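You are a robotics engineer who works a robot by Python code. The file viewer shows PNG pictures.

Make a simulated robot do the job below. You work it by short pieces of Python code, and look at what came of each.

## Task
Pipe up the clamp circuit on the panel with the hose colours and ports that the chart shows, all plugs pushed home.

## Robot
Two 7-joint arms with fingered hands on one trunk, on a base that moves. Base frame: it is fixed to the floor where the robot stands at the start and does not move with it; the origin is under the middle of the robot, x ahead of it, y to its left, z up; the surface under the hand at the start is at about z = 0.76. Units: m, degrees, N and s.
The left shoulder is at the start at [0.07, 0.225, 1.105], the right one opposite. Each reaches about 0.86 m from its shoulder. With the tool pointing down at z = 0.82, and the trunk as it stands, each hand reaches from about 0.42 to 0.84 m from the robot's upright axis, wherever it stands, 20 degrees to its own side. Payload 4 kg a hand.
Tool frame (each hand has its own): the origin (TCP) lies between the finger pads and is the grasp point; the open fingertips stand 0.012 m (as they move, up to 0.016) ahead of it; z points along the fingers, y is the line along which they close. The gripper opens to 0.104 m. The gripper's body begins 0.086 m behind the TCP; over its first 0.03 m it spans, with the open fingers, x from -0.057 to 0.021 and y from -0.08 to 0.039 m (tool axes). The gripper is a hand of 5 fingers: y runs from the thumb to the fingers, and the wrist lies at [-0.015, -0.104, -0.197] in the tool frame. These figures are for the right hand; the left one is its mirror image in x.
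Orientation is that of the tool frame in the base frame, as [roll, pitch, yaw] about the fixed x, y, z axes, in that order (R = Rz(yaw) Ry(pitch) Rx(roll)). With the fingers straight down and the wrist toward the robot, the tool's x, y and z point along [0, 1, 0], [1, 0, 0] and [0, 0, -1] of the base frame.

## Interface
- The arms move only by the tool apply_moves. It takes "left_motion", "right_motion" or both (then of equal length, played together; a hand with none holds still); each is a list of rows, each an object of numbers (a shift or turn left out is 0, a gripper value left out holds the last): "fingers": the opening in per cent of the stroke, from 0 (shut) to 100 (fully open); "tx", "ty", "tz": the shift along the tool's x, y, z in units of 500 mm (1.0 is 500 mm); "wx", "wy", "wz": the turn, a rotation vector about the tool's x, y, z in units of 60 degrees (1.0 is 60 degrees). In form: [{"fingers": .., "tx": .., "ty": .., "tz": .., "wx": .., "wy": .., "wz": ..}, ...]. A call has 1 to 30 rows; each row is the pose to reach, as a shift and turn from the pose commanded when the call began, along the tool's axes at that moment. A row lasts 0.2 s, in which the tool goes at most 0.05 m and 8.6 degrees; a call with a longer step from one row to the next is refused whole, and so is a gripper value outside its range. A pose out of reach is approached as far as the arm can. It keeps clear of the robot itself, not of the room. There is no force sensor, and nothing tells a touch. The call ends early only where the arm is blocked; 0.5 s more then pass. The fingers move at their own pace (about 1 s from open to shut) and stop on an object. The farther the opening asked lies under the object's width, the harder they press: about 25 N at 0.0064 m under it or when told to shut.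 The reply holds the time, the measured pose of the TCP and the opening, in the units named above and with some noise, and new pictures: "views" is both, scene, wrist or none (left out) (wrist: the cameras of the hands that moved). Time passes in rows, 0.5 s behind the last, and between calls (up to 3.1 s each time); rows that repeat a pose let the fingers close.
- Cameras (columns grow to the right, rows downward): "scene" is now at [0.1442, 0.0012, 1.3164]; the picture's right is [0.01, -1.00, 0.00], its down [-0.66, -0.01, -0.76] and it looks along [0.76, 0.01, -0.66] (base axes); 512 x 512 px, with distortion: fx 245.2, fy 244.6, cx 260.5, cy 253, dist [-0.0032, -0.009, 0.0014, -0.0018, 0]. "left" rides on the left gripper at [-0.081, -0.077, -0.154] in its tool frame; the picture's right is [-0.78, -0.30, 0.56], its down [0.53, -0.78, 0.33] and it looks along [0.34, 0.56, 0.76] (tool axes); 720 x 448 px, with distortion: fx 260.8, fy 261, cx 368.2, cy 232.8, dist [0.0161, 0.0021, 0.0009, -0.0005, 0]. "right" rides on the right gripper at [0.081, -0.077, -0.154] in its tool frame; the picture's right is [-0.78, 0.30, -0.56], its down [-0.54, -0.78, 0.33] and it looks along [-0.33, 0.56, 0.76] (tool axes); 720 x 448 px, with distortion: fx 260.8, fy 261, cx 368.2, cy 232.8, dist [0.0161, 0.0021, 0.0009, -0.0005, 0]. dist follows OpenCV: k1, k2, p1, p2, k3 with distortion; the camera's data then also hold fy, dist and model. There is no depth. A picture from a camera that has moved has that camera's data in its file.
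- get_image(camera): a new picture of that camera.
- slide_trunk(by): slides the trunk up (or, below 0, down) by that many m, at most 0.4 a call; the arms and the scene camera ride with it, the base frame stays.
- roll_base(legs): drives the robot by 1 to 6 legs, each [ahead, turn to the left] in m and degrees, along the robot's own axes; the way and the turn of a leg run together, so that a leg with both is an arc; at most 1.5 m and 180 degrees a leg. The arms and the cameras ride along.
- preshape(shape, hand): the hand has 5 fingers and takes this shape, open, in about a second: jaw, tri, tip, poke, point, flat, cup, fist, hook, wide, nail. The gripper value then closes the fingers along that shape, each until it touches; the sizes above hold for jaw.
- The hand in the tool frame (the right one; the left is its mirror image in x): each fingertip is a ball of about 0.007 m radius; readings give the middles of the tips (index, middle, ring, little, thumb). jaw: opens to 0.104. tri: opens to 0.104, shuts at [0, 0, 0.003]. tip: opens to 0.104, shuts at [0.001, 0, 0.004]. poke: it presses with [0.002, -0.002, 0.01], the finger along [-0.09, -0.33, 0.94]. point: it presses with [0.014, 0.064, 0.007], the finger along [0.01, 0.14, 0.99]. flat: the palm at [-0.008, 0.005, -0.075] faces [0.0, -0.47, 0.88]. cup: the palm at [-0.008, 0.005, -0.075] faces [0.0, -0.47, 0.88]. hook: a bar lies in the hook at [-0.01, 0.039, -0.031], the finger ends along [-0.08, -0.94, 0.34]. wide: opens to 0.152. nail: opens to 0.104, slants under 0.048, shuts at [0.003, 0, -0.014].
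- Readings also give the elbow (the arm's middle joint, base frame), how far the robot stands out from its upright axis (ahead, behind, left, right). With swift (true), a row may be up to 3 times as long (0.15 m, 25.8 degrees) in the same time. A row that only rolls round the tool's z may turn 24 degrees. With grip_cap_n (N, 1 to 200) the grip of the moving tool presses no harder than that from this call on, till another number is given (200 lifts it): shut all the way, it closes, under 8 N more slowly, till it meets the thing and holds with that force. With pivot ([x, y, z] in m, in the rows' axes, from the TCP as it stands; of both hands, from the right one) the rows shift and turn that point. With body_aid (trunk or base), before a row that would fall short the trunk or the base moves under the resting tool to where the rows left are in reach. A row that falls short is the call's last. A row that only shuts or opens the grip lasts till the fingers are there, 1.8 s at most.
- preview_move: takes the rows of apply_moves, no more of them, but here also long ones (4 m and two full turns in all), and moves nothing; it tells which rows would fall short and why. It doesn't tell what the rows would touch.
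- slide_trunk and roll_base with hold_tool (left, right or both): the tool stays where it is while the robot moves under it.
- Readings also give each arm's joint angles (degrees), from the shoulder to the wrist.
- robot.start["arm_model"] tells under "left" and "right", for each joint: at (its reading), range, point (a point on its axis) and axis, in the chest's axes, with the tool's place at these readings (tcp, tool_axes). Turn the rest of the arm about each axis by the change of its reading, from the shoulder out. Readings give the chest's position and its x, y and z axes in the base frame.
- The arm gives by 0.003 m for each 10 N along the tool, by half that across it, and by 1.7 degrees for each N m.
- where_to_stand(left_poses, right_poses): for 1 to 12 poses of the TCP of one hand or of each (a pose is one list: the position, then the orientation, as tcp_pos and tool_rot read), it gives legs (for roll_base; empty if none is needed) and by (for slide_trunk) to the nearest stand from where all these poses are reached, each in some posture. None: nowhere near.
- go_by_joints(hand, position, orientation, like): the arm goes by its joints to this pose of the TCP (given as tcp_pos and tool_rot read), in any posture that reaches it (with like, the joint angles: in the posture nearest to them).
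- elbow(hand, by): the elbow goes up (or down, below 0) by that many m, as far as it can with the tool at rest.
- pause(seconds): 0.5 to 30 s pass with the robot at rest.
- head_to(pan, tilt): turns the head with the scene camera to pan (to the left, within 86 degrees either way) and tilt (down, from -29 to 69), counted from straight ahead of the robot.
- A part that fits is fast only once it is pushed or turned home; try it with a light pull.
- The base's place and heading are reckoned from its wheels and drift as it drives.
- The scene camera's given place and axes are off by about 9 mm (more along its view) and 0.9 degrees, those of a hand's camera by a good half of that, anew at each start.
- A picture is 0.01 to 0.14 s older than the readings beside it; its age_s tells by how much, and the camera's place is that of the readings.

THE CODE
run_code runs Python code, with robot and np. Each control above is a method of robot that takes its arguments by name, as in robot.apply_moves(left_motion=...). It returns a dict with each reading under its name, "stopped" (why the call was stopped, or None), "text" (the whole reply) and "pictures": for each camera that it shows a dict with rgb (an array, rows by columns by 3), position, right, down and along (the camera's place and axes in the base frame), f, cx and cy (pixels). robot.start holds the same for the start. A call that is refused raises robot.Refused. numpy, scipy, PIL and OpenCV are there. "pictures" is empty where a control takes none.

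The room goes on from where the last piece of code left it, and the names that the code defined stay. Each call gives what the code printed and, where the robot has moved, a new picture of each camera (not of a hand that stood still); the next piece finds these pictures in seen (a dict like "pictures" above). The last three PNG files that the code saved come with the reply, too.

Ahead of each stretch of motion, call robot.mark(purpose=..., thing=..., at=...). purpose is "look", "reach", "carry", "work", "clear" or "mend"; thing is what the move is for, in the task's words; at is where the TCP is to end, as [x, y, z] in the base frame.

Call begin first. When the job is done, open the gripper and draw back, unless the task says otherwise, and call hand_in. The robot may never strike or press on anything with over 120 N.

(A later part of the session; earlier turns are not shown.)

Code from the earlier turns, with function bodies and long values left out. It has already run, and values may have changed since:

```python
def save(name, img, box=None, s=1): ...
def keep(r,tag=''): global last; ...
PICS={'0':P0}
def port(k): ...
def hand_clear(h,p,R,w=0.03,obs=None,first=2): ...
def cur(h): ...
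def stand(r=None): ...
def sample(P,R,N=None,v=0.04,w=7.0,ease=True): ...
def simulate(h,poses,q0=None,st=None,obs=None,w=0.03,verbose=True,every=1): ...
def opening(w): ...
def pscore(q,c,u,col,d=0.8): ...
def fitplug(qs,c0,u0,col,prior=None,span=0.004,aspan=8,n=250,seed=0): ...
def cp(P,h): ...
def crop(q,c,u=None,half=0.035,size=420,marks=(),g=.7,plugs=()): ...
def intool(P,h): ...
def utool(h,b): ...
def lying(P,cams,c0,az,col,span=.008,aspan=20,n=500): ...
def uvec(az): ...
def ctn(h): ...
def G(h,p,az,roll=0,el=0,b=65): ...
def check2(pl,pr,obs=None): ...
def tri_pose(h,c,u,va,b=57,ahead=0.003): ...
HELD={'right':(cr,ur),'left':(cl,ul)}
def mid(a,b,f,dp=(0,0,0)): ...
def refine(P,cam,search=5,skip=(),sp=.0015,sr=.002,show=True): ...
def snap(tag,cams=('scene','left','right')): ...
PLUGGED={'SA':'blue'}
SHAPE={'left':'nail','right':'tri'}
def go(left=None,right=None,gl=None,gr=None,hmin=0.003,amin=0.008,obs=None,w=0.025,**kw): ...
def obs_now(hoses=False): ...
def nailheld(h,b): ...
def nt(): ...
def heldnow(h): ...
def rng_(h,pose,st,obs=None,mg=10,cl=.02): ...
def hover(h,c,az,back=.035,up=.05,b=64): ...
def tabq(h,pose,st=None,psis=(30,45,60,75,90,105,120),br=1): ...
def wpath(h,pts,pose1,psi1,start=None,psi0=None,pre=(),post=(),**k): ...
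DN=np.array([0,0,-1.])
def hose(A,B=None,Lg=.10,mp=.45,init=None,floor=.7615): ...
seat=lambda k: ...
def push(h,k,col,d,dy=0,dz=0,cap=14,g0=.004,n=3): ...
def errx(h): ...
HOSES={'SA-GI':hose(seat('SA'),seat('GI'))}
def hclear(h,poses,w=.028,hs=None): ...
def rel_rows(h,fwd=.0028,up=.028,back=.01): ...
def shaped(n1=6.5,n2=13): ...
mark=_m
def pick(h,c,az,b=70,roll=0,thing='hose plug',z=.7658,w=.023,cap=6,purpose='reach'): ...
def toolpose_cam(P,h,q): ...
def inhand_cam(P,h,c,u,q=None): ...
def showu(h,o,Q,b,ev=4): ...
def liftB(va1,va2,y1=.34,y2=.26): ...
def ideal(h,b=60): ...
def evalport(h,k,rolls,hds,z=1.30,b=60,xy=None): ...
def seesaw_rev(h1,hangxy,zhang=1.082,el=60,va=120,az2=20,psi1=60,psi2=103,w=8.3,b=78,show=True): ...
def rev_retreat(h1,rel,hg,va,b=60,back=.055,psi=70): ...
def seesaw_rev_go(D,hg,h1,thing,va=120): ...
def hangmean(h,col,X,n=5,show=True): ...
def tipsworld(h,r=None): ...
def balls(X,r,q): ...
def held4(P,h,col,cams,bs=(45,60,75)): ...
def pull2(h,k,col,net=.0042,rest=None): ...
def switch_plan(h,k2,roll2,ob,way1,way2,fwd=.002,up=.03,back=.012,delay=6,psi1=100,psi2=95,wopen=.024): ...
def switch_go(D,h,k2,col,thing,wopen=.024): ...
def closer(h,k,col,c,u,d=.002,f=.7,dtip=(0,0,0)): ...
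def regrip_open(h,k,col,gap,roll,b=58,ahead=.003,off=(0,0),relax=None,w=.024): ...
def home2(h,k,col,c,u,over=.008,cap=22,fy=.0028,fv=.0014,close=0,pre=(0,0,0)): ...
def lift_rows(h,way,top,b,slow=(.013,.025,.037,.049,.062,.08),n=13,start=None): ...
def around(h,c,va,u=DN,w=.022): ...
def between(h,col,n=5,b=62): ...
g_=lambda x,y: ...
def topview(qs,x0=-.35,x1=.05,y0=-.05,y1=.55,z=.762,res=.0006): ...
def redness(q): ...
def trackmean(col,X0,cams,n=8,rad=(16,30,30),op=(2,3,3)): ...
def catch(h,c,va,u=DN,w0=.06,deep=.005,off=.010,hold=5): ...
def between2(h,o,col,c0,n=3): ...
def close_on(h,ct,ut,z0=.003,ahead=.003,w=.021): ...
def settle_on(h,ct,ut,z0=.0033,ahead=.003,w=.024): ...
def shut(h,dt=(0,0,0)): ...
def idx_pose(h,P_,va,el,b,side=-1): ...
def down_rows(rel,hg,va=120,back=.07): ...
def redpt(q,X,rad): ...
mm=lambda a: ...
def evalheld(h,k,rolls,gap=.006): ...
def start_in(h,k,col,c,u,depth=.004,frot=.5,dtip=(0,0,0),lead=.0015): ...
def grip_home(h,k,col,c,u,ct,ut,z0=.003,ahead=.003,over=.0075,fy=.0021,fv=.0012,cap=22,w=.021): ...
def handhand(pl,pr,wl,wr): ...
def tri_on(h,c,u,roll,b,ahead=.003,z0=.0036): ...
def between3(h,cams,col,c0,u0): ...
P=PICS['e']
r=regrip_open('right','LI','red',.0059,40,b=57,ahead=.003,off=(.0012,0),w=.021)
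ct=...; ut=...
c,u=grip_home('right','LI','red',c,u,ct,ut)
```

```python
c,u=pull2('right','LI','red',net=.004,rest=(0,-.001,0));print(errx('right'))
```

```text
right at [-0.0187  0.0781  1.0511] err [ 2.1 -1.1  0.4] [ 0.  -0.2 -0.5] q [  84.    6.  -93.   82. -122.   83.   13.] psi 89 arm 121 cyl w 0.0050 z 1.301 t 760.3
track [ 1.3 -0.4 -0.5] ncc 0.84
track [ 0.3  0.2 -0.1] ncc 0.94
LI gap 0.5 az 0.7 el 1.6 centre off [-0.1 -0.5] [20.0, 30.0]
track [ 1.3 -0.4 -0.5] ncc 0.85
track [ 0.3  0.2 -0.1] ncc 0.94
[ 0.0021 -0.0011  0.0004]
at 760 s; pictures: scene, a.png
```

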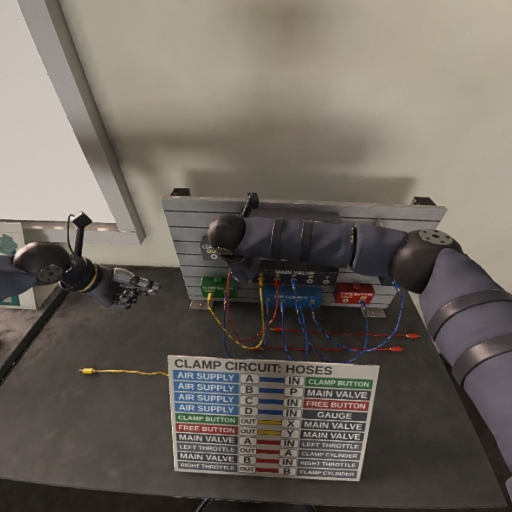

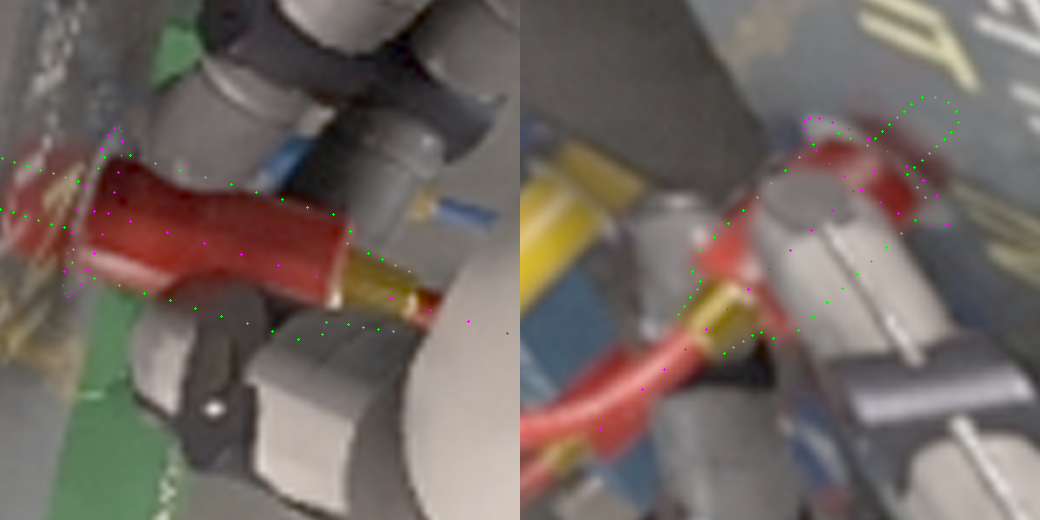

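```python
PLUGGED['LI']='red';HOSES['R1']=hose(seat('MA'),seat('LI'))
import linecache
ks=sorted([k for k in linecache.cache if k.startswith('code')],key=lambda s:int(s[4:]));print(len(ks),ks[:3],ks[-3:])
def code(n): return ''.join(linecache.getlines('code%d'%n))
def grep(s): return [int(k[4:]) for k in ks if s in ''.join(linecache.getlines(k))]
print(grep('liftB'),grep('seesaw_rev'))
```

```text
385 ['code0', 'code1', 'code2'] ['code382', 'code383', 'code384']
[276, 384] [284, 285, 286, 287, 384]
at 760 s; pictures: none, as the robot has not moved
```

```python
P=snap('g');ql,qs,qr=[cp(P,x) for x in('left','scene','right')]
save('a.png',np.vstack(topview([ql,qs],x0=-.3,x1=.02,y0=-.1,y1=.6,res=.0007)))
c,az,im=lying(P,('left','scene'),[-.19,.50],90,'yellow',span=.02);save('b.png',im);print(stand())
print(HOSES['R1'][::3].round(3))
```

```text
plug [-0.2118  0.492   0.7662] az 90.5 [74.0, 76.0]
(np.float64(-0.6236655529325575), np.float64(-0.01971594665458164), np.float64(2.1470844805823797), np.float64(1.3012))
[[-0.034 -0.048  0.963]
 [-0.093 -0.046  0.949]
 [-0.146 -0.024  0.931]
 [-0.179  0.023  0.938]
 [-0.169  0.068  0.975]
 [-0.128  0.084  1.015]
 [-0.074  0.081  1.041]]
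at 760 s; pictures: a.png, b.png
```

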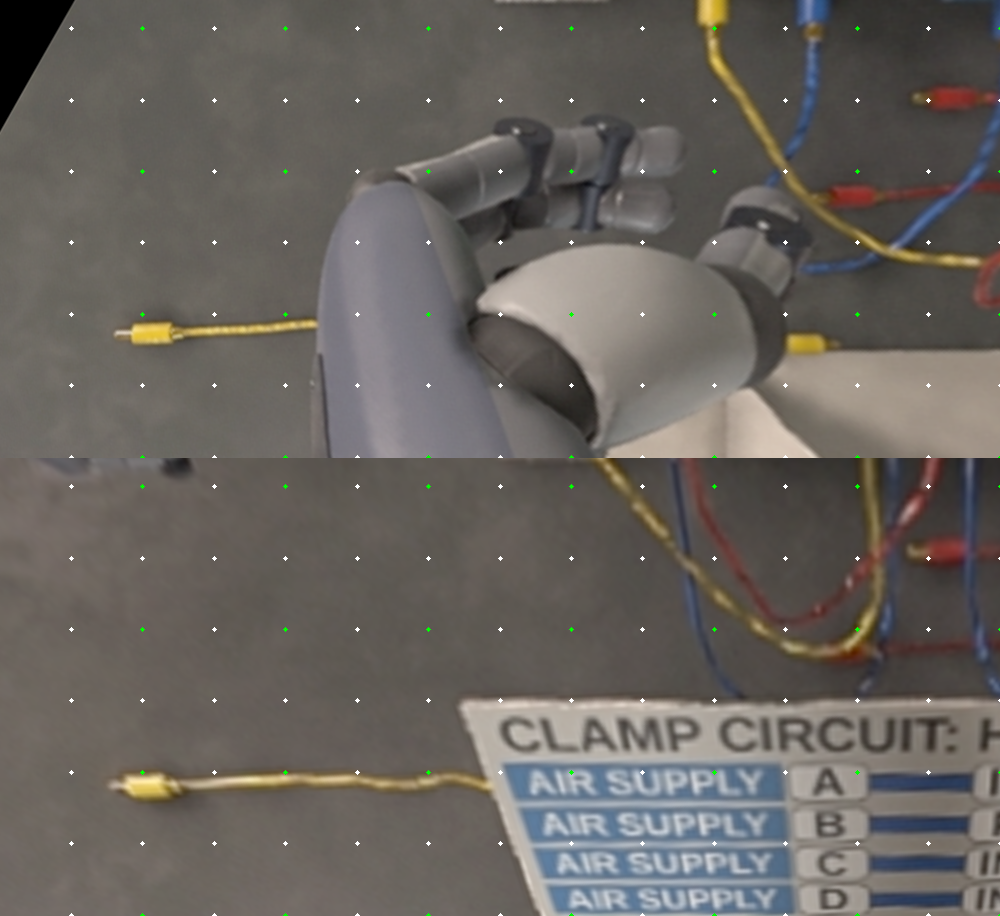

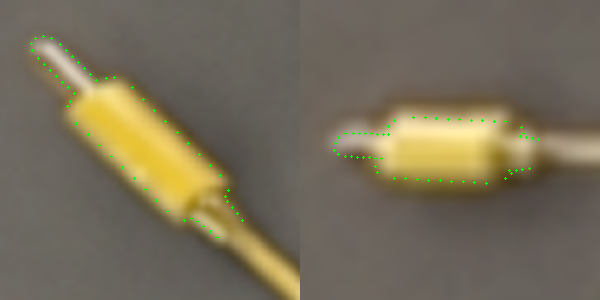

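```python
Y2=c[:2].copy();b=78
SHAPE['left']='nail';hv=hover('left',Y2,270.5,back=.02,up=.055,b=76);g=G('left',[*Y2,.7654],270.5,0,0,b);print(hand_clear('left',*g,.025,nt()),rng_('left',g,stand()));tabq('left',g,psis=(60,80,100,120))
for P_,va in(([-.19,.36,1.02],145),([-.17,.28,1.12],125),([-.165,.27,1.175],120),([-.165,.26,1.26],120),([-.168,.2,1.4],122),([-.17,.13,1.53],125)):
    ps=G('left',P_,va,0,-88,b);print(P_,va,hand_clear('left',*ps,.013,obs_now(),first=0),rng_('left',ps,stand()));tabq('left',ps,psis=(80,100,120))
SHAPE['left']='tri'
```

```text
(np.float64(0.21398627425311695), 'other', np.int64(16)) -16..152(e68)
  psi 60 [  -7.   41.    7.   68. -104.   44.  144.] arm 154 Ez 1.052
  psi 80 [ -6.  51. -10.  68. -89.  33. 146.] arm 158 Ez 1.092
  psi 100 [  1.  62. -33.  68. -68.  21. 141.] arm 163 Ez 1.135
  psi 120 [ 21.  68. -68.  68. -25.  13. 114.] arm 167 Ez 1.175
[-0.19, 0.36, 1.02] 145 (np.float64(0.16104206661967663), 'chart', np.int64(2)) 28..124(e86)
  psi 80 [ -7.  64.  -4.  86. -34.  75.  -1.] arm 261 Ez 1.154
  psi 100 [  4.  77. -29.  86. -16.  69. -14.] arm 258 Ez 1.217
  psi 120 [  75.   82. -114.   86.    4.   68.  -29.] arm 256 Ez 1.276
[-0.17, 0.28, 1.12] 125 (np.float64(0.13781770883299269), 'chart', np.int64(2)) 36..112(e90)
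  psi 80 [ 33.  69. -37.  90. -28.  83.   7.] arm 278 Ez 1.202
  psi 100 [ 74.  76. -92.  90. -12.  78.  -7.] arm 279 Ez 1.273
  psi 120 [ 114.   69. -145.   90.    5.   77.  -22.] arm 282 Ez 1.340
[-0.165, 0.27, 1.175] 120 (np.float64(0.17530171116173754), 'chart', np.int64(2)) 40..112(e89)
  psi 80 [ 51.  70. -50.  89. -24.  86.  11.] arm 287 Ez 1.231
  psi 100 [  94.   73. -106.   89.   -8.   82.   -3.] arm 288 Ez 1.303
  psi 120 [ 124.   65. -149.   89.    7.   82.  -17.] arm 286 Ez 1.371
[-0.165, 0.26, 1.26] 120 (np.float64(0.18236329868178228), 'panel', np.int64(4)) 32..104(e91)
  psi 80 [ 72.  73. -64.  91. -17.  85.  19.] arm 298 Ez 1.274
  psi 100 [ 119.   72. -123.   91.   -2.   82.    4.] arm 301 Ez 1.349
  psi 120 [ 141.   61. -158.   91.   13.   84.  -11.] arm 301 Ez 1.419
[-0.168, 0.2, 1.4] 122 (np.float64(0.26015558631418045), 'panel', np.int64(4)) 12..100(e94)
  psi 80 [110.  68. -87.  94.  -9.  76.  33.] arm 322 Ez 1.350
  psi 100 [ 142.   63. -131.   94.    8.   76.   18.] arm 321 Ez 1.422
  psi 120 [ 158.   51. -158.   94.   25.   80.    3.] arm 286 Ez 1.489
[-0.17, 0.13, 1.53] 125 (np.float64(0.3202944388033236), 'sill', np.int64(20)) 0..108(e87)
  psi 80 [127.  55. -89.  87.  -7.  69.  48.] arm 307 Ez 1.425
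  psi 100 [ 148.   51. -121.   87.   13.   69.   33.] arm 284 Ez 1.483
  psi 120 [ 162.   42. -146.   87.   31.   75.   20.] arm 245 Ez 1.537
at 760 s; pictures: none, as the robot has not moved
```

```python
dl=wpath('left',[np.array([-.15,.35,1.02]),np.array([-.195,.47,.92])],hv,80)
n0,w1=rel_rows('right',.002,.03,.016)
wait=tri_pose('right',[-.20,.02,1.10],DN,-120,b=62)
dr=wpath('right',[np.array([-.10,.03,1.10])],wait,92,pre=[w1],start=n0)
n=max(len(sample(*dl,w=10.8)),len(sample(*dr,w=8))+3);print(n)
D={'left':sample(*dl,N=n,w=10.8),'right':[n0]*3+sample(*dr,N=n-3,w=8)}
check2(D['left'],D['right']);hs=[v for k,v in HOSES.items()];print(hclear('left',D['left']),hclear('right',D['right'],.022))
print([int(1e3*hand_clear('right',*x,.022,obs_now())[0]) for x in D['right']],[int(1e3*hand_clear('left',*x,.03,obs_now())[0]) for x in D['left']])
```

```text
28
left n 28 min mg 24 arm 211 hand 32 minq6 32 end q [ -9.  63. -14.  74. -76.  32. 148.]
right n 28 min mg 29 arm 120 hand 6 minq6 33 end q [ 76.  48. -90. 117. -48.  33.  45.]
sep 162
[154, 164, 179, 194, 209, 216, 222, 229, 235, 242, 249, 256, 262, 268, 271, 274, 278, 283, 287, 291, 296, 302, 310, 319, 330, 341, 348, 351] [11, 11, 11, 9, 16, 24, 29, 34, 40, 46, 51, 56, 61, 65, 70, 74, 77, 81, 85, 90, 94, 98, 103, 108, 112, 115, 117, 118]
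[1, 1, 1, 0, 11, 18, 26, 34, 43, 52, 61, 66, 61, 59, 59, 62, 68, 77, 88, 86, 82, 78, 76, 75, 74, 73, 71, 71] [138, 144, 144, 145, 147, 148, 149, 151, 154, 158, 162, 167, 175, 184, 177, 170, 162, 155, 146, 135, 122, 109, 95, 81, 65, 49, 38, 32]
at 760 s; pictures: none, as the robot has not moved
```

```python
TH='yellow hose for free button OUT to main valve Y'
mark('reach',TH,G('left',[*Y2,.7655],270,0,0,78)[0])
ok=go(left=D['left'],right=D['right'],gl=opening(.03),gr=[opening(.022)]*9+[opening(.04)],hmin=-.002,grip_cap_n=6,swift=True,w=.02)
if ok:
    keep(robot.preshape(shape='nail',hand='left'));SHAPE['left']='nail'
    P=snap('h');c,az,im=lying(P,('left','scene'),Y2,90,'yellow');save('a.png',im)
    q=cp(P,'right');save('b.png',np.hstack([crop(cp(P,x),port('LI')-[.02,0,0],half=.04,size=500,g=.55,plugs=[seat('LI')]) for x in('right','scene')]))
```

```text
left at [-0.2119  0.5108  0.8053] err [1.  0.7 0.3] [-0.  -0.1  0.1] q [  52.   76. -106.   73.    7.   16.   94.] psi 133 arm 221 table w 0.0278 z 1.304 t 766.3
right at [-0.2016  0.0172  1.1047] err [-0.1  0.6  0.4] [ 0.   0.1 -0. ] q [ 50.  43. -59. 117. -70.  49.  60.] psi 66 arm 124 chart w 0.0379 z 1.304 t 766.3
plug [-0.2104  0.4927  0.766 ] az 91.4 [95.0, 75.0]
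at 767 s; pictures: scene, right, left, a.png, b.png
```

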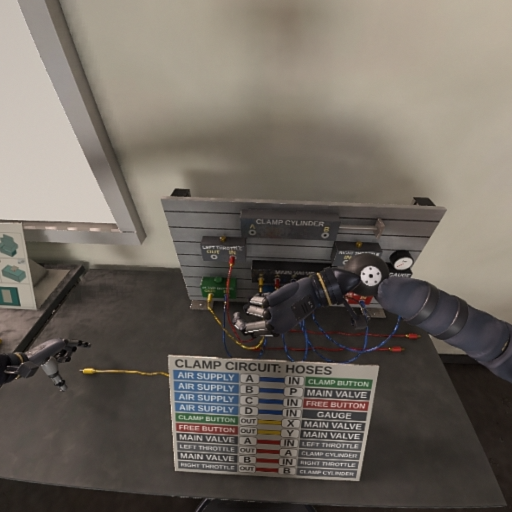

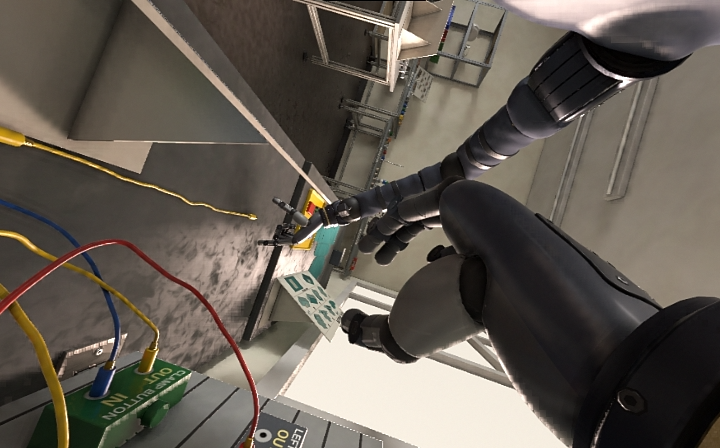

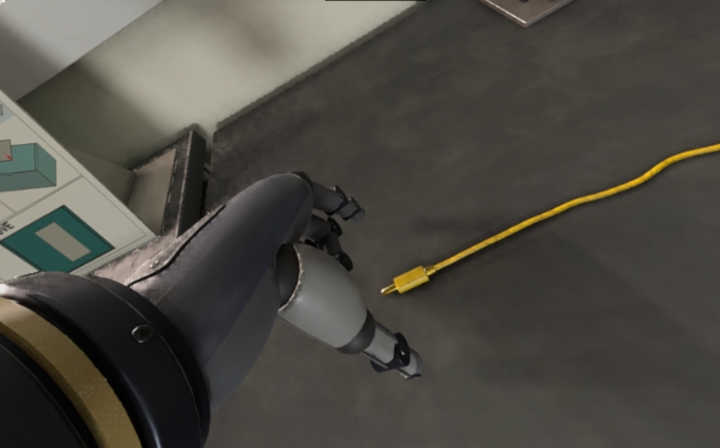

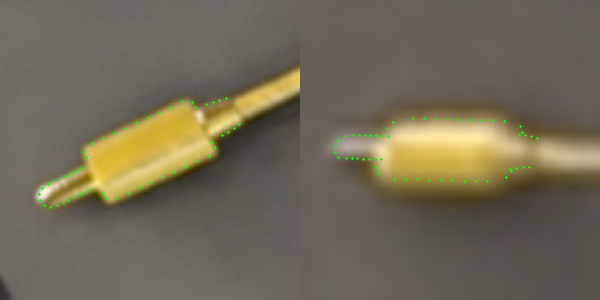

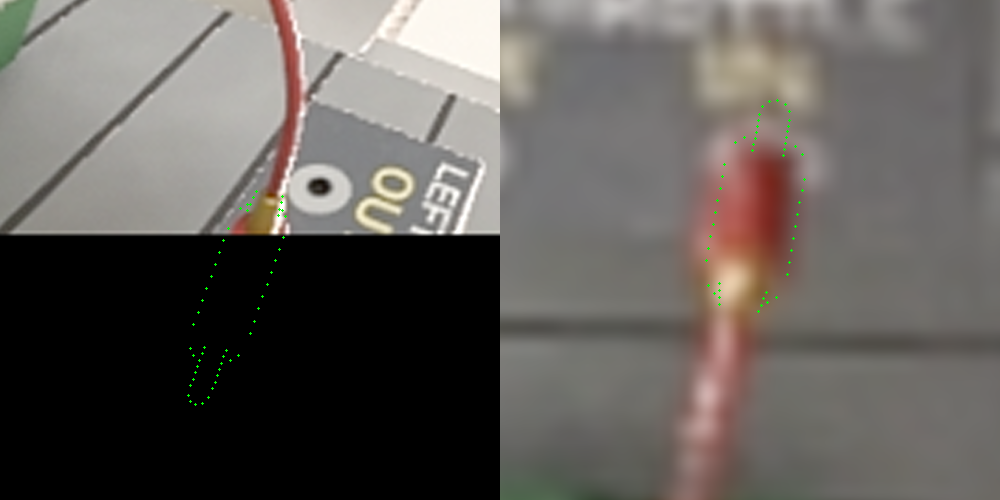

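```python
cB=c-.002*uvec(az);b=78
ok=pick('left',cB,az+180,b=b,thing=TH,z=.7654,w=.023,cap=6)
P=snap('p');HELD['left']=nailheld('left',b);cc_,uu_=heldnow('left');q=cp(P,'left');save('a.png',np.hstack([crop(q,cc_,-uu_,size=420),crop(cp(P,'right'),cc_,-uu_,size=420)]))
```

```text
left at [-0.2103  0.4901  0.7505] err [2.2 0.8 2.1] [-0.  -0.2 -0.1] q [ 38.  69. -94.  68.  16.  11.  82.] psi 131 arm 171 table w 0.0090 z 1.304 t 771.0
width 0.009 [-0.0037, 0.0094, -0.0141] [-0.003, -0.013, -0.0158]
left at [-0.2103  0.4901  0.7745] err [ 0.4 -0.9 -0.2] [-0.  -0.1 -0.1] q [ 43.  73. -98.  74.  14.  10.  85.] psi 131 arm 193 table w 0.0078 z 1.304 t 772.3
width 0.0078
at 772 s; pictures: scene, left, a.png
```

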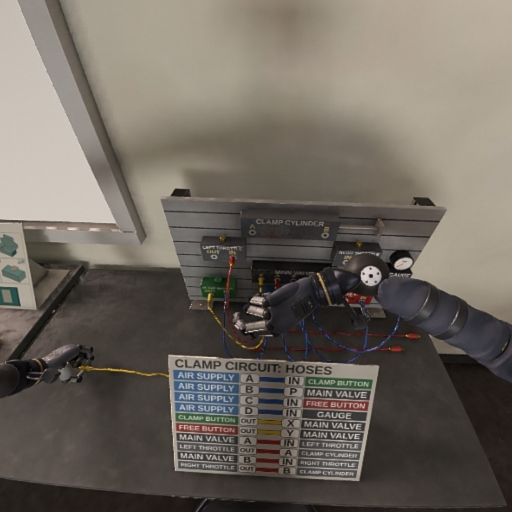

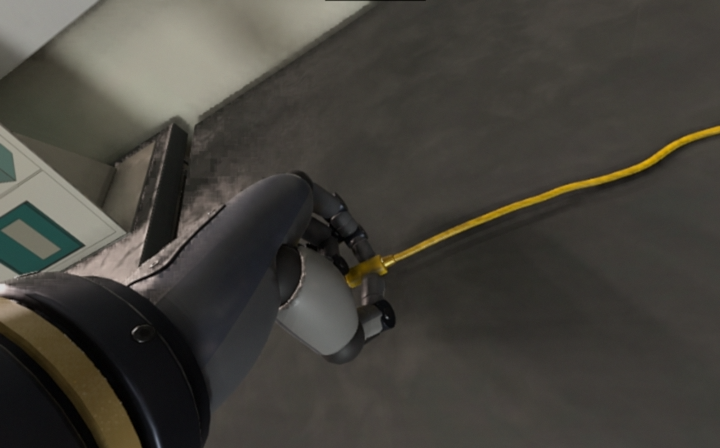

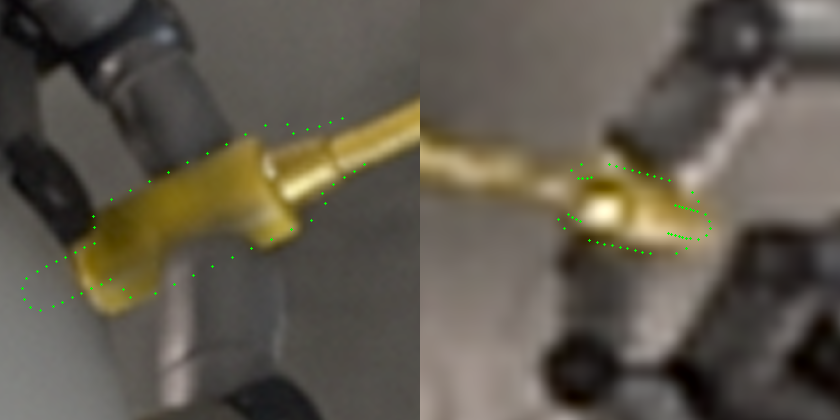

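```python
def liftC(h,via,e,posts,top,psi0,psi1=100,rise=(.015,.028,.04,.052,.066,.085)):
    d=wpath(h,via,e,psi1,psi0=psi0,post=posts)
    r1=sample(*d,v=.035,w=8.2,ease=False);up=r1[-1];r1+=[(up[0]+[0,0,z],up[1]) for z in rise]
    a=r1[-1];f=shaped(6.5,7);n=len(f);s=np.clip(np.arange(1,n+1)/(n*.8),0,1);fz=.35*s+.65*s*s*(3-2*s)
    r2=[(np.r_[a[0][:2]*(1-x)+top[0][:2]*x,a[0][2]*(1-z)+top[0][2]*z],mid(a,top,x)[1]) for x,z in zip(f,fz)];return r1,r2
GL=lambda P_,va:G('left',P_,va,0,-88,b)
r1,r2=liftC('left',[np.array([-.195,.45,.86])],GL([-.175,.35,1.02],145),[GL([-.165,.28,1.12],125),GL([-.16,.26,1.175],120)],GL([-.175,.13,1.54],122),125)
print(len(r1),len(r2));o=simulate('left',r1+r2,every=2)
print([round(float(np.linalg.norm(p+R@ctn('left')-[-.22,.03,.766])),3) for p,R in r1])
```

```text
30 14
0 [-0.208  0.484  0.79 ] q [  48.   74. -102.   75.   15.   13.   77.] psi 132 mg 45 arm 205 hand 42 table step 8
2 [-0.202  0.47   0.82 ] q [  57.   77. -110.   78.   15.   19.   65.] psi 132 mg 37 arm 227 hand 68 table step 6
4 [-0.197  0.456  0.848] q [  67.   78. -119.   81.   15.   26.   52.] psi 132 mg 28 arm 246 hand 93 table step 7
6 [-0.192  0.441  0.876] q [  77.   79. -129.   83.   16.   32.   39.] psi 132 mg 18 arm 262 hand 116 table step 7
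8 [-0.187  0.426  0.902] q [  88.   80. -138.   85.   16.   39.   25.] psi 132 mg 9 arm 270 hand 139 table step 7
10 [-0.182  0.409  0.928] q [  85.   81. -132.   86.   11.   44.   16.] psi 128 mg 15 arm 268 hand 162 table step 7
12 [-0.177  0.392  0.953] q [  92.   81. -138.   87.   12.   51.    2.] psi 128 mg 9 arm 266 hand 179 chart step 7
14 [-0.172  0.375  0.977] q [  96.   80. -141.   87.   13.   57.  -12.] psi 128 mg 6 arm 262 hand 165 chart step 7
16 [-0.167  0.356  1.001] q [  96.   78. -141.   86.   13.   63.  -25.] psi 128 mg 6 arm 257 hand 154 chart step 7
18 [-0.162  0.332  1.03 ] q [  93.   76. -134.   85.    9.   69.  -31.] psi 124 mg 13 arm 248 hand 141 chart step 7
20 [-0.159  0.29   1.083] q [  98.   74. -130.   88.    1.   73.  -21.] psi 116 mg 17 arm 263 hand 125 chart step 5
22 [-0.155  0.258  1.142] q [ 100.   72. -121.   89.   -4.   78.  -11.] psi 108 mg 26 arm 290 hand 146 chart step 5
24 [-0.153  0.247  1.189] q [ 105.   71. -119.   90.   -4.   81.   -4.] psi 104 mg 28 arm 280 hand 162 panel step 4
26 [-0.153  0.247  1.214] q [ 112.   71. -124.   90.   -2.   81.   -3.] psi 104 mg 23 arm 285 hand 163 panel step 3
28 [-0.153  0.247  1.24 ] q [ 119.   70. -128.   91.   -0.   82.   -0.] psi 104 mg 19 arm 292 hand 166 panel step 4
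30 [-0.153  0.246  1.272] q [ 126.   69. -132.   91.    2.   83.    2.] psi 104 mg 15 arm 302 hand 176 panel step 3
32 [-0.154  0.234  1.317] q [ 135.   67. -136.   91.    6.   82.    6.] psi 104 mg 11 arm 312 hand 197 panel step 5
34 [-0.157  0.211  1.379] q [ 139.   65. -131.   91.    7.   80.   15.] psi 100 mg 16 arm 315 hand 238 panel step 4
36 [-0.16   0.178  1.445] q [ 144.   59. -129.   90.   11.   77.   22.] psi 100 mg 18 arm 312 hand 290 panel step 3
38 [-0.164  0.146  1.501] q [ 147.   54. -125.   87.   14.   75.   28.] psi 100 mg 22 arm 296 hand 302 sill step 3
40 [-0.166  0.126  1.537] q [ 147.   50. -121.   84.   14.   75.   32.] psi 100 mg 23 arm 284 hand 311 sill step 2
42 [-0.167  0.118  1.539] q [ 147.   50. -120.   84.   14.   73.   33.] psi 100 mg 23 arm 282 hand 315 sill step 1
43 [-0.167  0.117  1.539] q [ 147.   50. -120.   84.   14.   73.   33.] psi 100 mg 23 arm 282 hand 315 sill step 0
[0.456, 0.45, 0.446, 0.441, 0.437, 0.433, 0.43, 0.427, 0.424, 0.422, 0.419, 0.418, 0.416, 0.415, 0.413, 0.413, 0.412, 0.411, 0.412, 0.415, 0.421, 0.433, 0.451, 0.473, 0.486, 0.497, 0.508, 0.519, 0.531, 0.548]
at 772 s; pictures: none, as the robot has not moved
```

```python
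mark('carry',TH,r2[-1][0])
ok=go(left=r1,gl=0,obs=nt())
P=snap('p');cc_,uu_=heldnow('left');q=cp(P,'left');save('a.png',np.hstack([crop(q,cc_,-uu_,size=420),crop(cp(P,'scene'),cc_+[0,0,-.42],half=.1,size=420),crop(cp(P,'right'),cc_+[0,0,-.42],half=.1,size=420)]))
```

```text
left at [-0.1526  0.2471  1.2589] err [ 0.6 -0.1  1. ] [-0.2 -0.1 -0. ] q [ 76.  72. -69.  90. -16.  85.  17.] psi 81 arm 295 panel w 0.0083 z 1.302 t 778.9
at 779 s; pictures: scene, left, a.png
```

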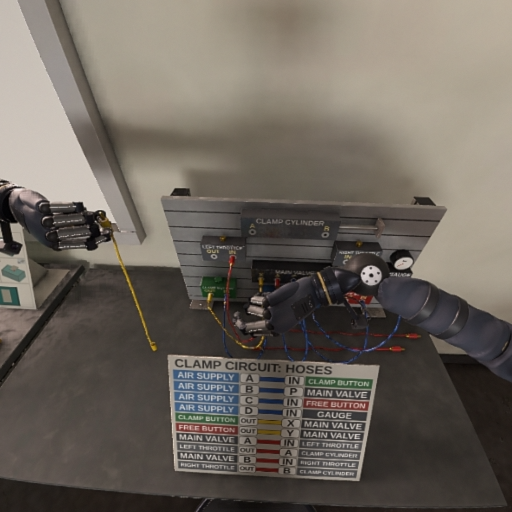

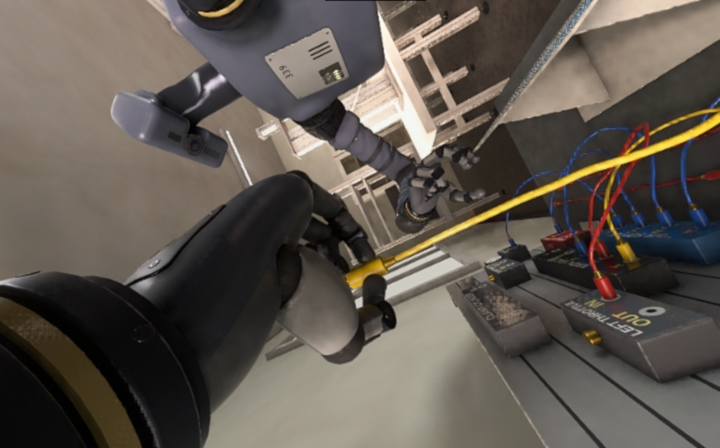

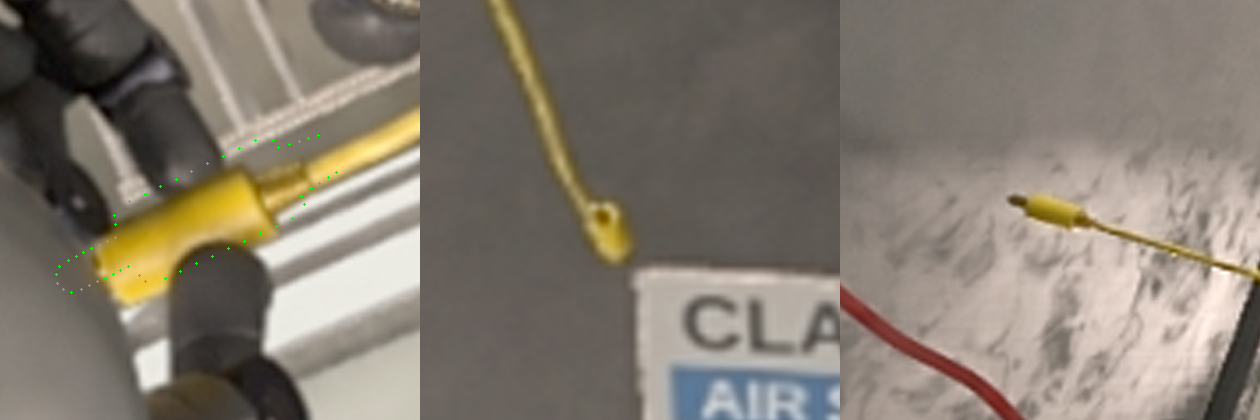

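```python
ok=go(left=r2,gl=0)
X0=heldnow('left')[0]+[0,0,-.445]
X,P=trackmean('yellow',X0,('scene','right'),n=8,rad=(16,60),op=(2,4))
cc_,uu_=heldnow('left');q=cp(snap('p',cams=('left',)),'left');print(X0,cc_)
save('a.png',np.hstack([crop(q,cc_,-uu_,size=420),crop(cp(P,'scene'),X,DN,half=.05,size=420),crop(cp(P,'right'),X,DN,half=.05,size=420)]))
```

```text
left at [-0.1671  0.1174  1.5389] err [ 0.5 -0.7 -0.4] [ 0.  -0.1 -0.2] q [111.  50. -64.  84. -20.  75.  58.] psi 64 arm 331 sill w 0.0084 z 1.302 t 785.4
scene 7 [[184.0, 204.0, 209.0, 193.0, 181.0, 181.0, 196.0], [295.0, 300.0, 300.0, 297.0, 295.0, 296.0, 300.0]]
right 8 [[355.0, 354.0, 355.0, 354.0, 354.0, 356.0, 356.0, 354.0], [291.0, 291.0, 291.0, 293.0, 294.0, 293.0, 292.0, 291.0]]
[-0.1732  0.1341  1.0939] [0.0014, 0.0014]
[-0.1732  0.13    1.0927] [-0.1732  0.13    1.5377]
at 787 s; pictures: scene, left, a.png
```

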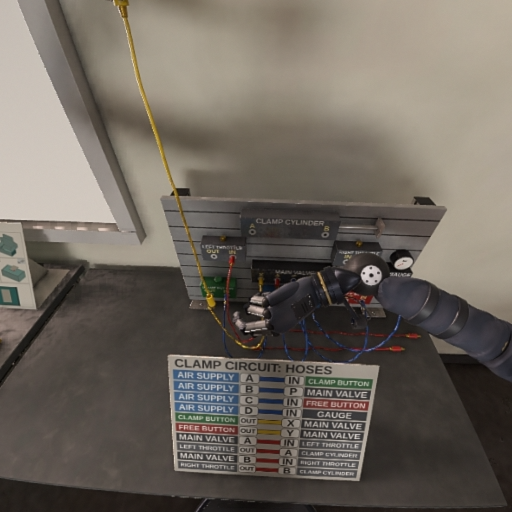

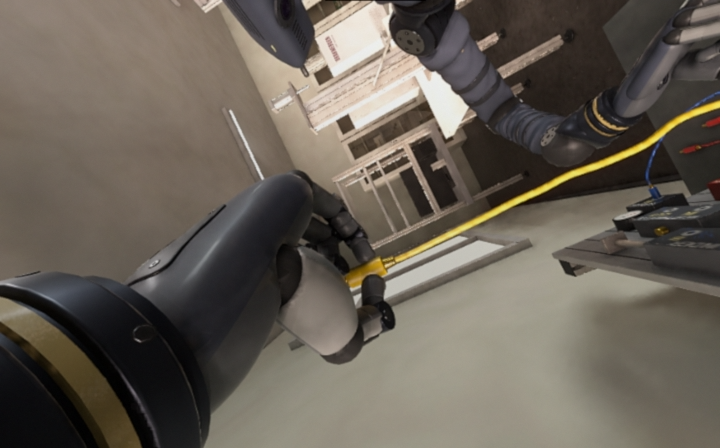

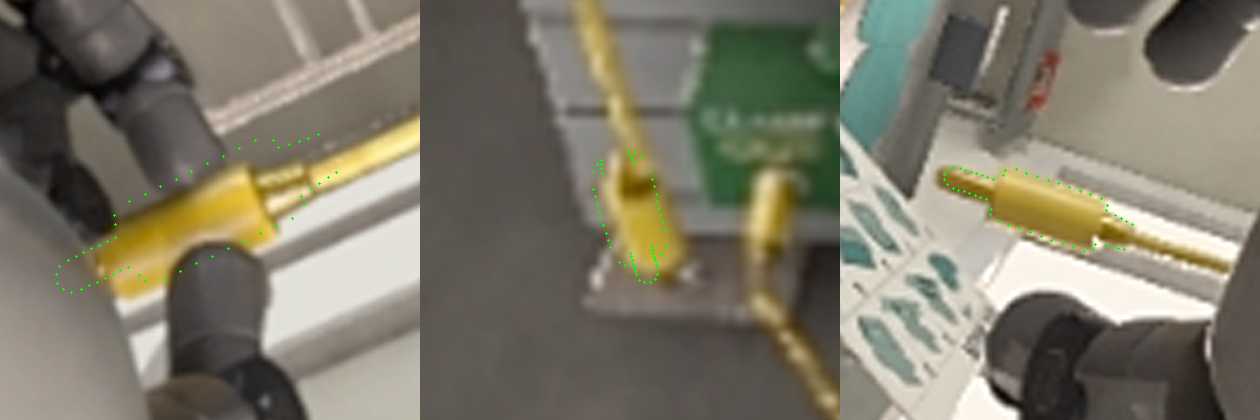

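```python
c=np.array([-.1732,.1325,1.0939]);mark('reach','hanging plug of the yellow hose',tri_pose('right',c,DN,-120)[0])
tp=tri_pose('right',c,DN,-120);print(np.linalg.norm(tp[0]-cur('right')[0]),hclear('right',[tp],.06))
ok=catch('right',c,-120,w0=.06,deep=.006);ct,ut,z0=between('right','yellow',n=4)
P=snap('g');p,R=cur('right');cw=p+R@ct;save('b.png',np.hstack([crop(cp(P,x),cw,R@ut,size=420,half=.04) for x in('left','scene')]))
```

```text
0.11580889430436682 [74]
right at [-0.1748  0.1297  1.0986] err [-0.8 -1.5  0.1] [ 0.1 -0.   0.1] q [ 57.  24. -67. 104. -80.  46.  67.] psi 62 arm 89 chart w 0.0204 z 1.302 t 792.5
x [5.1 4.8 4.8 4.9] y [-4.5 -4.  -4.1 -4.1] z0 [-2.4 -1.4 -1.6 -1.7] [63. 69. 65. 69.]
at 793 s; pictures: scene, right, a.png, b.png
```

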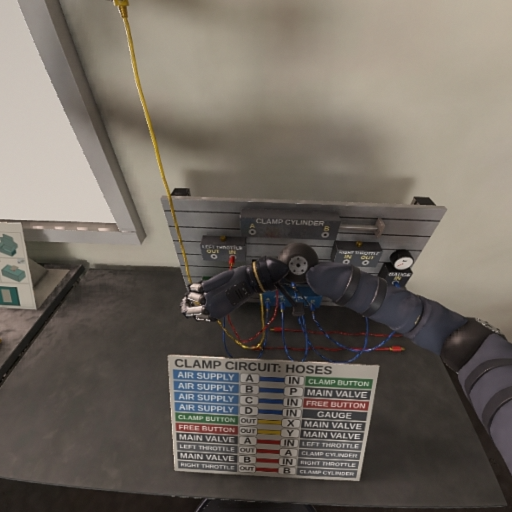

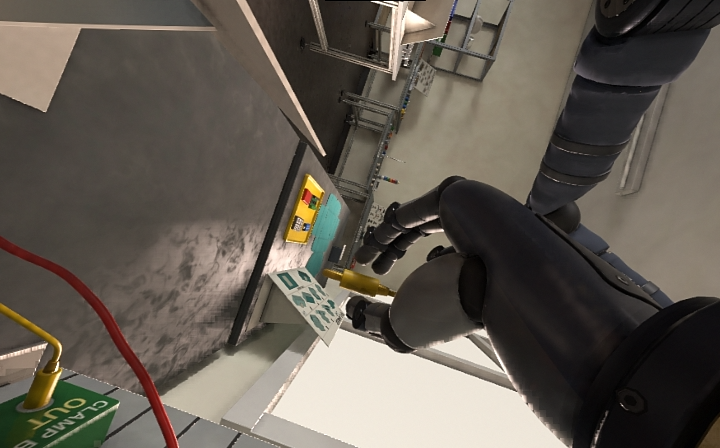

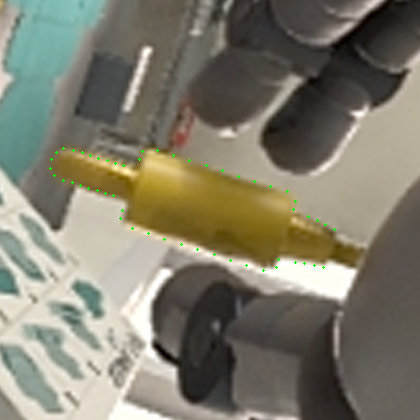

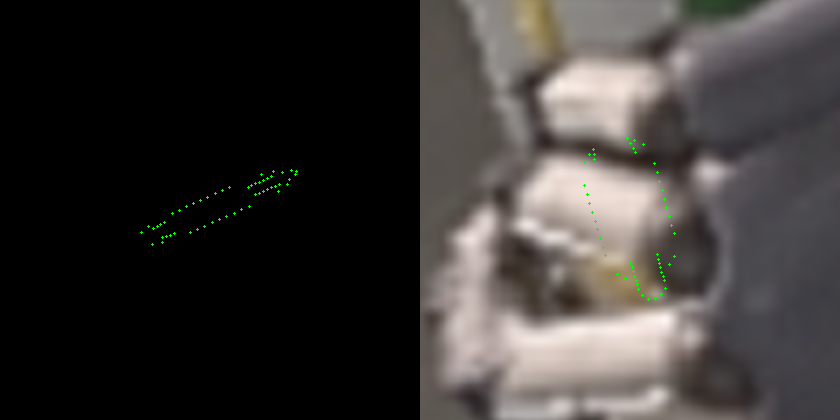

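```python
P=snap('g');T_=tipsworld('right');qs=refine(P,'scene',search=3,skip=tuple(PLUGGED));qr=cp(P,'right')
ray=cw-qr['position'];ray/=np.linalg.norm(ray);uw=R@ut;print(ray,uw)
ims=[]
for t in(0,.005):
    c_=cw+t*ray;line=np.array([c_-s*uw for s in np.arange(.02,.07,.004)])
    ims.append(crop(qs,cw+[0,0,.015],half=.045,size=640,g=.7,marks=[balls(x,.007,qs) for x in T_[[0,1,4]]]+[line],plugs=[(c_,uw)]))
save('a.png',np.hstack(ims))
```

```text
scene CA CB LO RI RO shift [-0.1 -0.  -0. ] [ 0.01  0.02 -0.02] res 0.09
[ 0.1295  0.9912 -0.0283] [ 0.0138 -0.0105 -0.9998]
at 793 s; pictures: a.png
```

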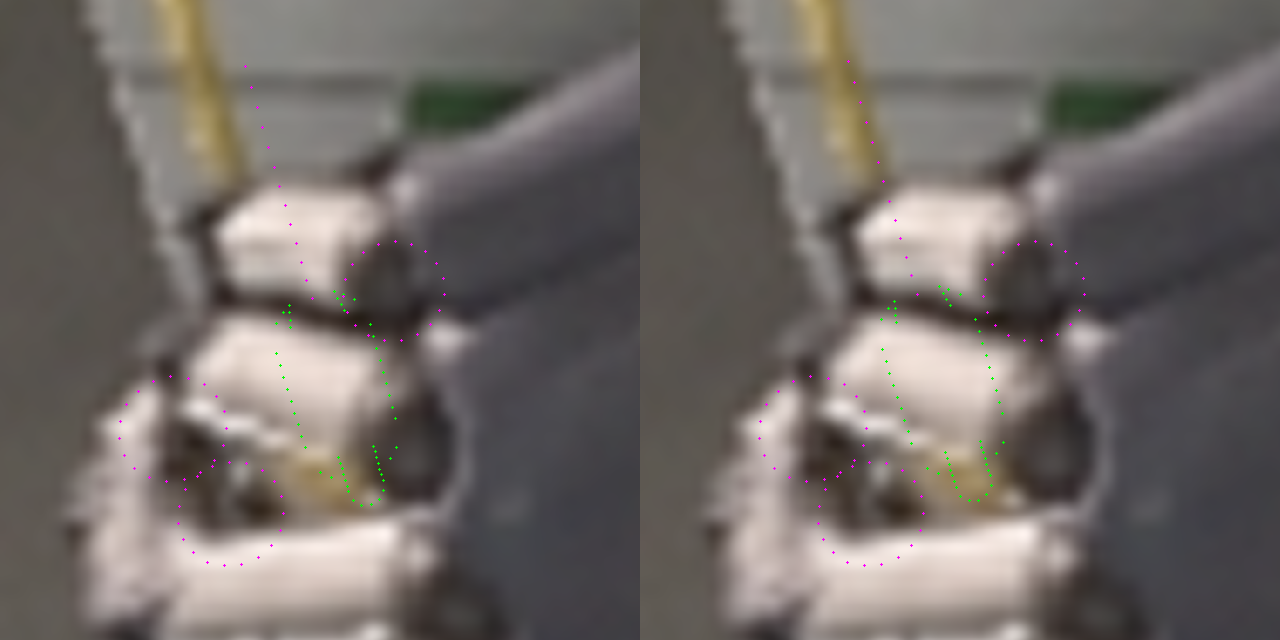

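```python
q=intool(PICS['m1'],'right');u0=utool('right',56)
for k_ in range(2):
    c_,u_,s=fitplug([q],np.array([0,0,.0036])+.003*u0,u0,'red',prior=lambda c,u:((u-u0)**2).sum()/.06**2,aspan=3,span=.005,n=200);print(c_*1e3,s)
q=intool(P,'right');r_=ct-q['position'];r_/=np.linalg.norm(r_)
print([round(float(max(pscore(q,ct+t*r_+d*ut,ut,'yellow',.9) for d in(-.0004,0,.0004))),0) for t in np.arange(-.006,.0121,.002)])
save('a.png',np.hstack([crop(q,ct+t*r_,ut,size=640,half=.03*(1+t/.19),g=.8) for t in(0,.0055)]))
print(list(PICS))
```

```text
[ 3.1819 -1.3022  4.1411] [np.float64(65.0)]
[ 3.1819 -1.3022  4.1411] [np.float64(65.0)]
[64.0, 66.0, 68.0, 68.0, 67.0, 66.0, 64.0, 62.0, 60.0, 57.0]
['0', '0b', '1', 'hr', 'hl', '2', '3', '4', '5', '6', '6b', '7', '8', '9', '10', '11', '12', '13', '14', '15', '16', '17', '18', '19', '20', '21', '22', '23', '24', '25', '26', '27', '28', '29', '30', '31', '32', '33', '34', '35', '36', '37', '38', '39', '40', '41', '42', '43', '44', '45', '46', '47', '48', '49', '50', 'w2_0', 'gi1', 'gi2', 'gi3', 'gi4', 'gi5', 'pre3', 'b3a', 'b3b', 'b3c', 't', 'b3e', 'b3f', 'b3g', 'pg', 'b3h', 'st2', 'sc1', 'n', 'e', 'fi1', 'w', 'st3', 'b1a', 'b1c', 'loc', 'fall', 'fall2', 'f3', 'f4', 'f5', 'f6', 'f7', 'b1h', 'st4', 'sd1', 'm1', 'st5', 'y1a', 'y1b', 'y1c', 'y1f', 'y1g', 'y1h', 'z', 'h', 'p', 'g', 's6', 's', 's7', 'f']
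at 793 s; pictures: a.png
```

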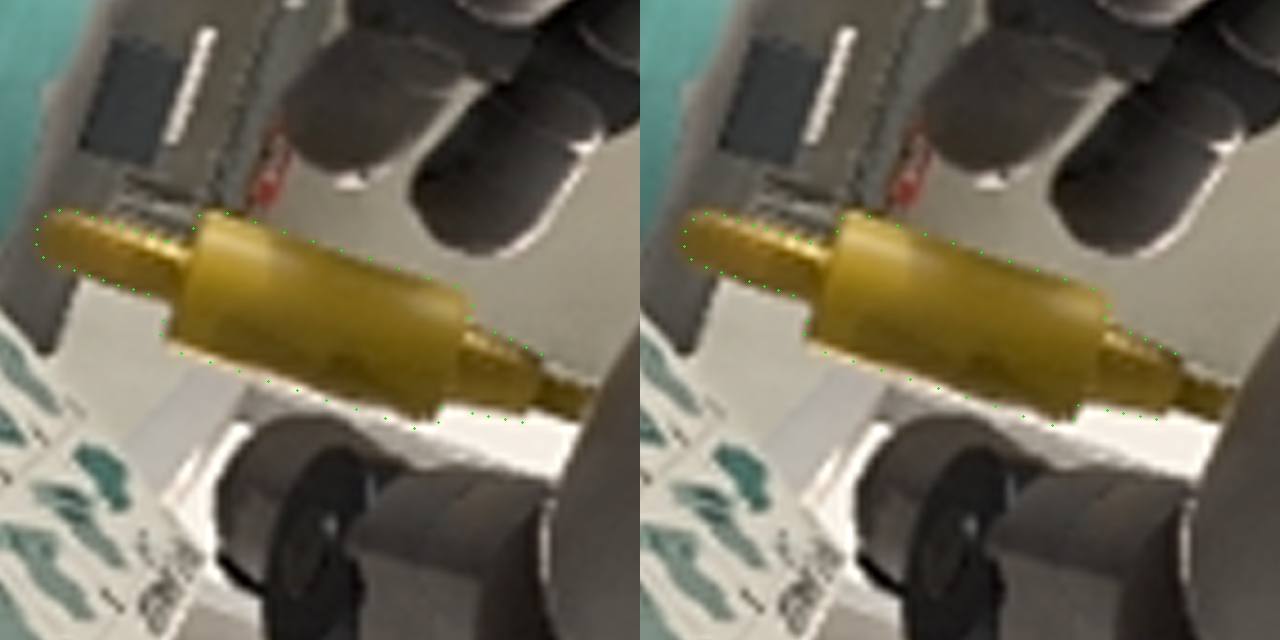

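```python
def shut(h,dt=(0,0,0),cap=3,**kw):
    p,R=cur(h);t=(p+R@np.array(dt),R);ok=go(**{h:[t]*5,'g'+h[0]:0},grip_cap_n=cap,**kw);ft=np.array(last[h+'_fingertips'])
    print('index %.1f middle %.1f'%((ft[0,1]-ft[4,1])*1e3,(ft[1,1]-ft[4,1])*1e3),ft[[0,1,4]].tolist());return ok
ok=shut('right',dt=(.0002,-.0006,0));P=snap('g');save('a.png',held4(P,'right','yellow',('right',),bs=(40,58)))
```

```text
right at [-0.1743  0.1294  1.0984] err [-1.2 -1.   0.2] [0.1 0.  0.1] q [ 57.  24. -67. 104. -79.  46.  67.] psi 62 arm 89 chart w 0.0075 z 1.302 t 794.3
index 24.2 middle 23.9 [[0.0083, 0.0112, 0.0038], [-0.0093, 0.0109, 0.0036], [-0.0009, -0.013, 0.0029]]
right 40 [ 3.5 -0.1  3.8] z0 3.0 b 76.9 yaw -5.7 [60.0] tot 59
right 58 [ 3.5 -0.1  3.8] z0 3.0 b 77.7 yaw -6.0 [60.0] tot 59
at 794 s; pictures: scene, right, a.png
```

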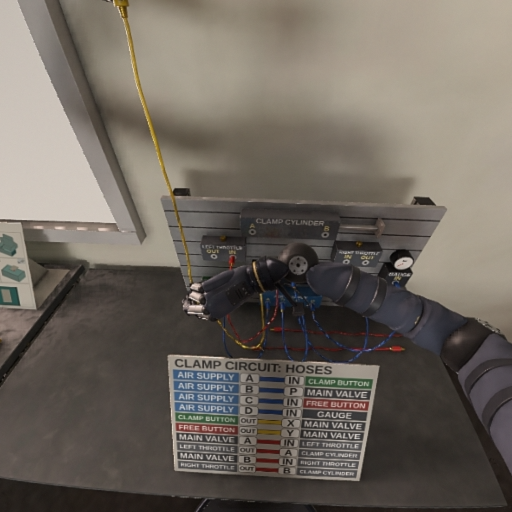

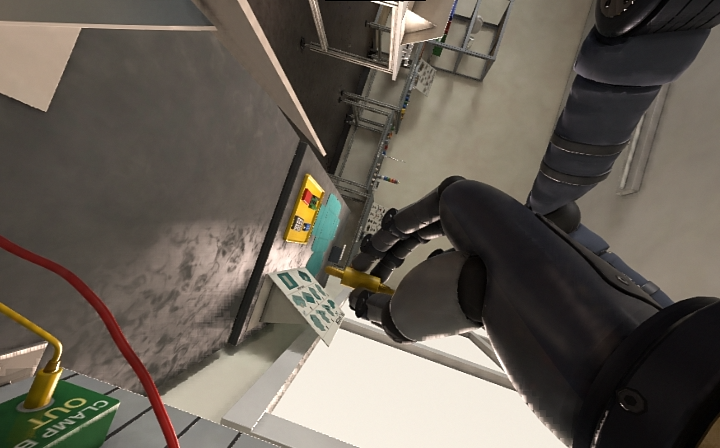

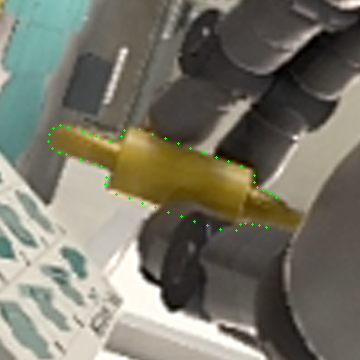

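```python
P=snap('g');im=held4(P,'right','yellow',('right',),bs=(58,));c_,u_=heldnow('right');qs=cp(P,'scene');line=np.array([c_-s*u_ for s in np.arange(.02,.05,.004)])
q=intool(P,'right');ims=[]
for b_ in(58,66,76):
    u0=utool('right',b_);c1,u1,s=fitplug([q],HELD['right'][0],u0,'yellow',prior=lambda c,u:((u[0]-u0[0])**2+(u[2]-u0[2])**2)/.01**2+((c[1]+.001)/.001)**2,aspan=6,span=.003,n=150)
    print(b_,(c1*1e3).round(1),u1.round(3),s,'z0 %.1f'%((c1[2]-c1[0]*u1[2]/u1[0])*1e3));ims.append(crop(q,c1,u1,size=420,half=.03,g=.7))
save('a.png',np.hstack(ims+[crop(qs,c_+[0,0,.015],half=.045,size=420,g=.7,marks=[line],plugs=[(c_,u_)])]));print(last['right_fingertips'],last['time'])
```

```text
right 58 [3.5 0.  4.1] z0 3.2 b 75.4 yaw -5.1 [58.0] tot 57
58 [ 3.5 -1.1  3.6] [0.848 0.038 0.529] [np.float64(55.0)] z0 1.4
66 [ 3.4 -0.8  4.4] [ 0.913 -0.023  0.406] [np.float64(57.0)] z0 2.9
76 [ 3.1 -0.7  4.6] [ 0.966 -0.093  0.241] [np.float64(58.0)] z0 3.8
[[0.0083, 0.0112, 0.0038], [-0.0093, 0.0109, 0.0036], [-0.025, -0.0063, -0.0601], [-0.0375, -0.0066, -0.0656], [-0.0009, -0.013, 0.0029]] 794.3
at 794 s; pictures: a.png
```

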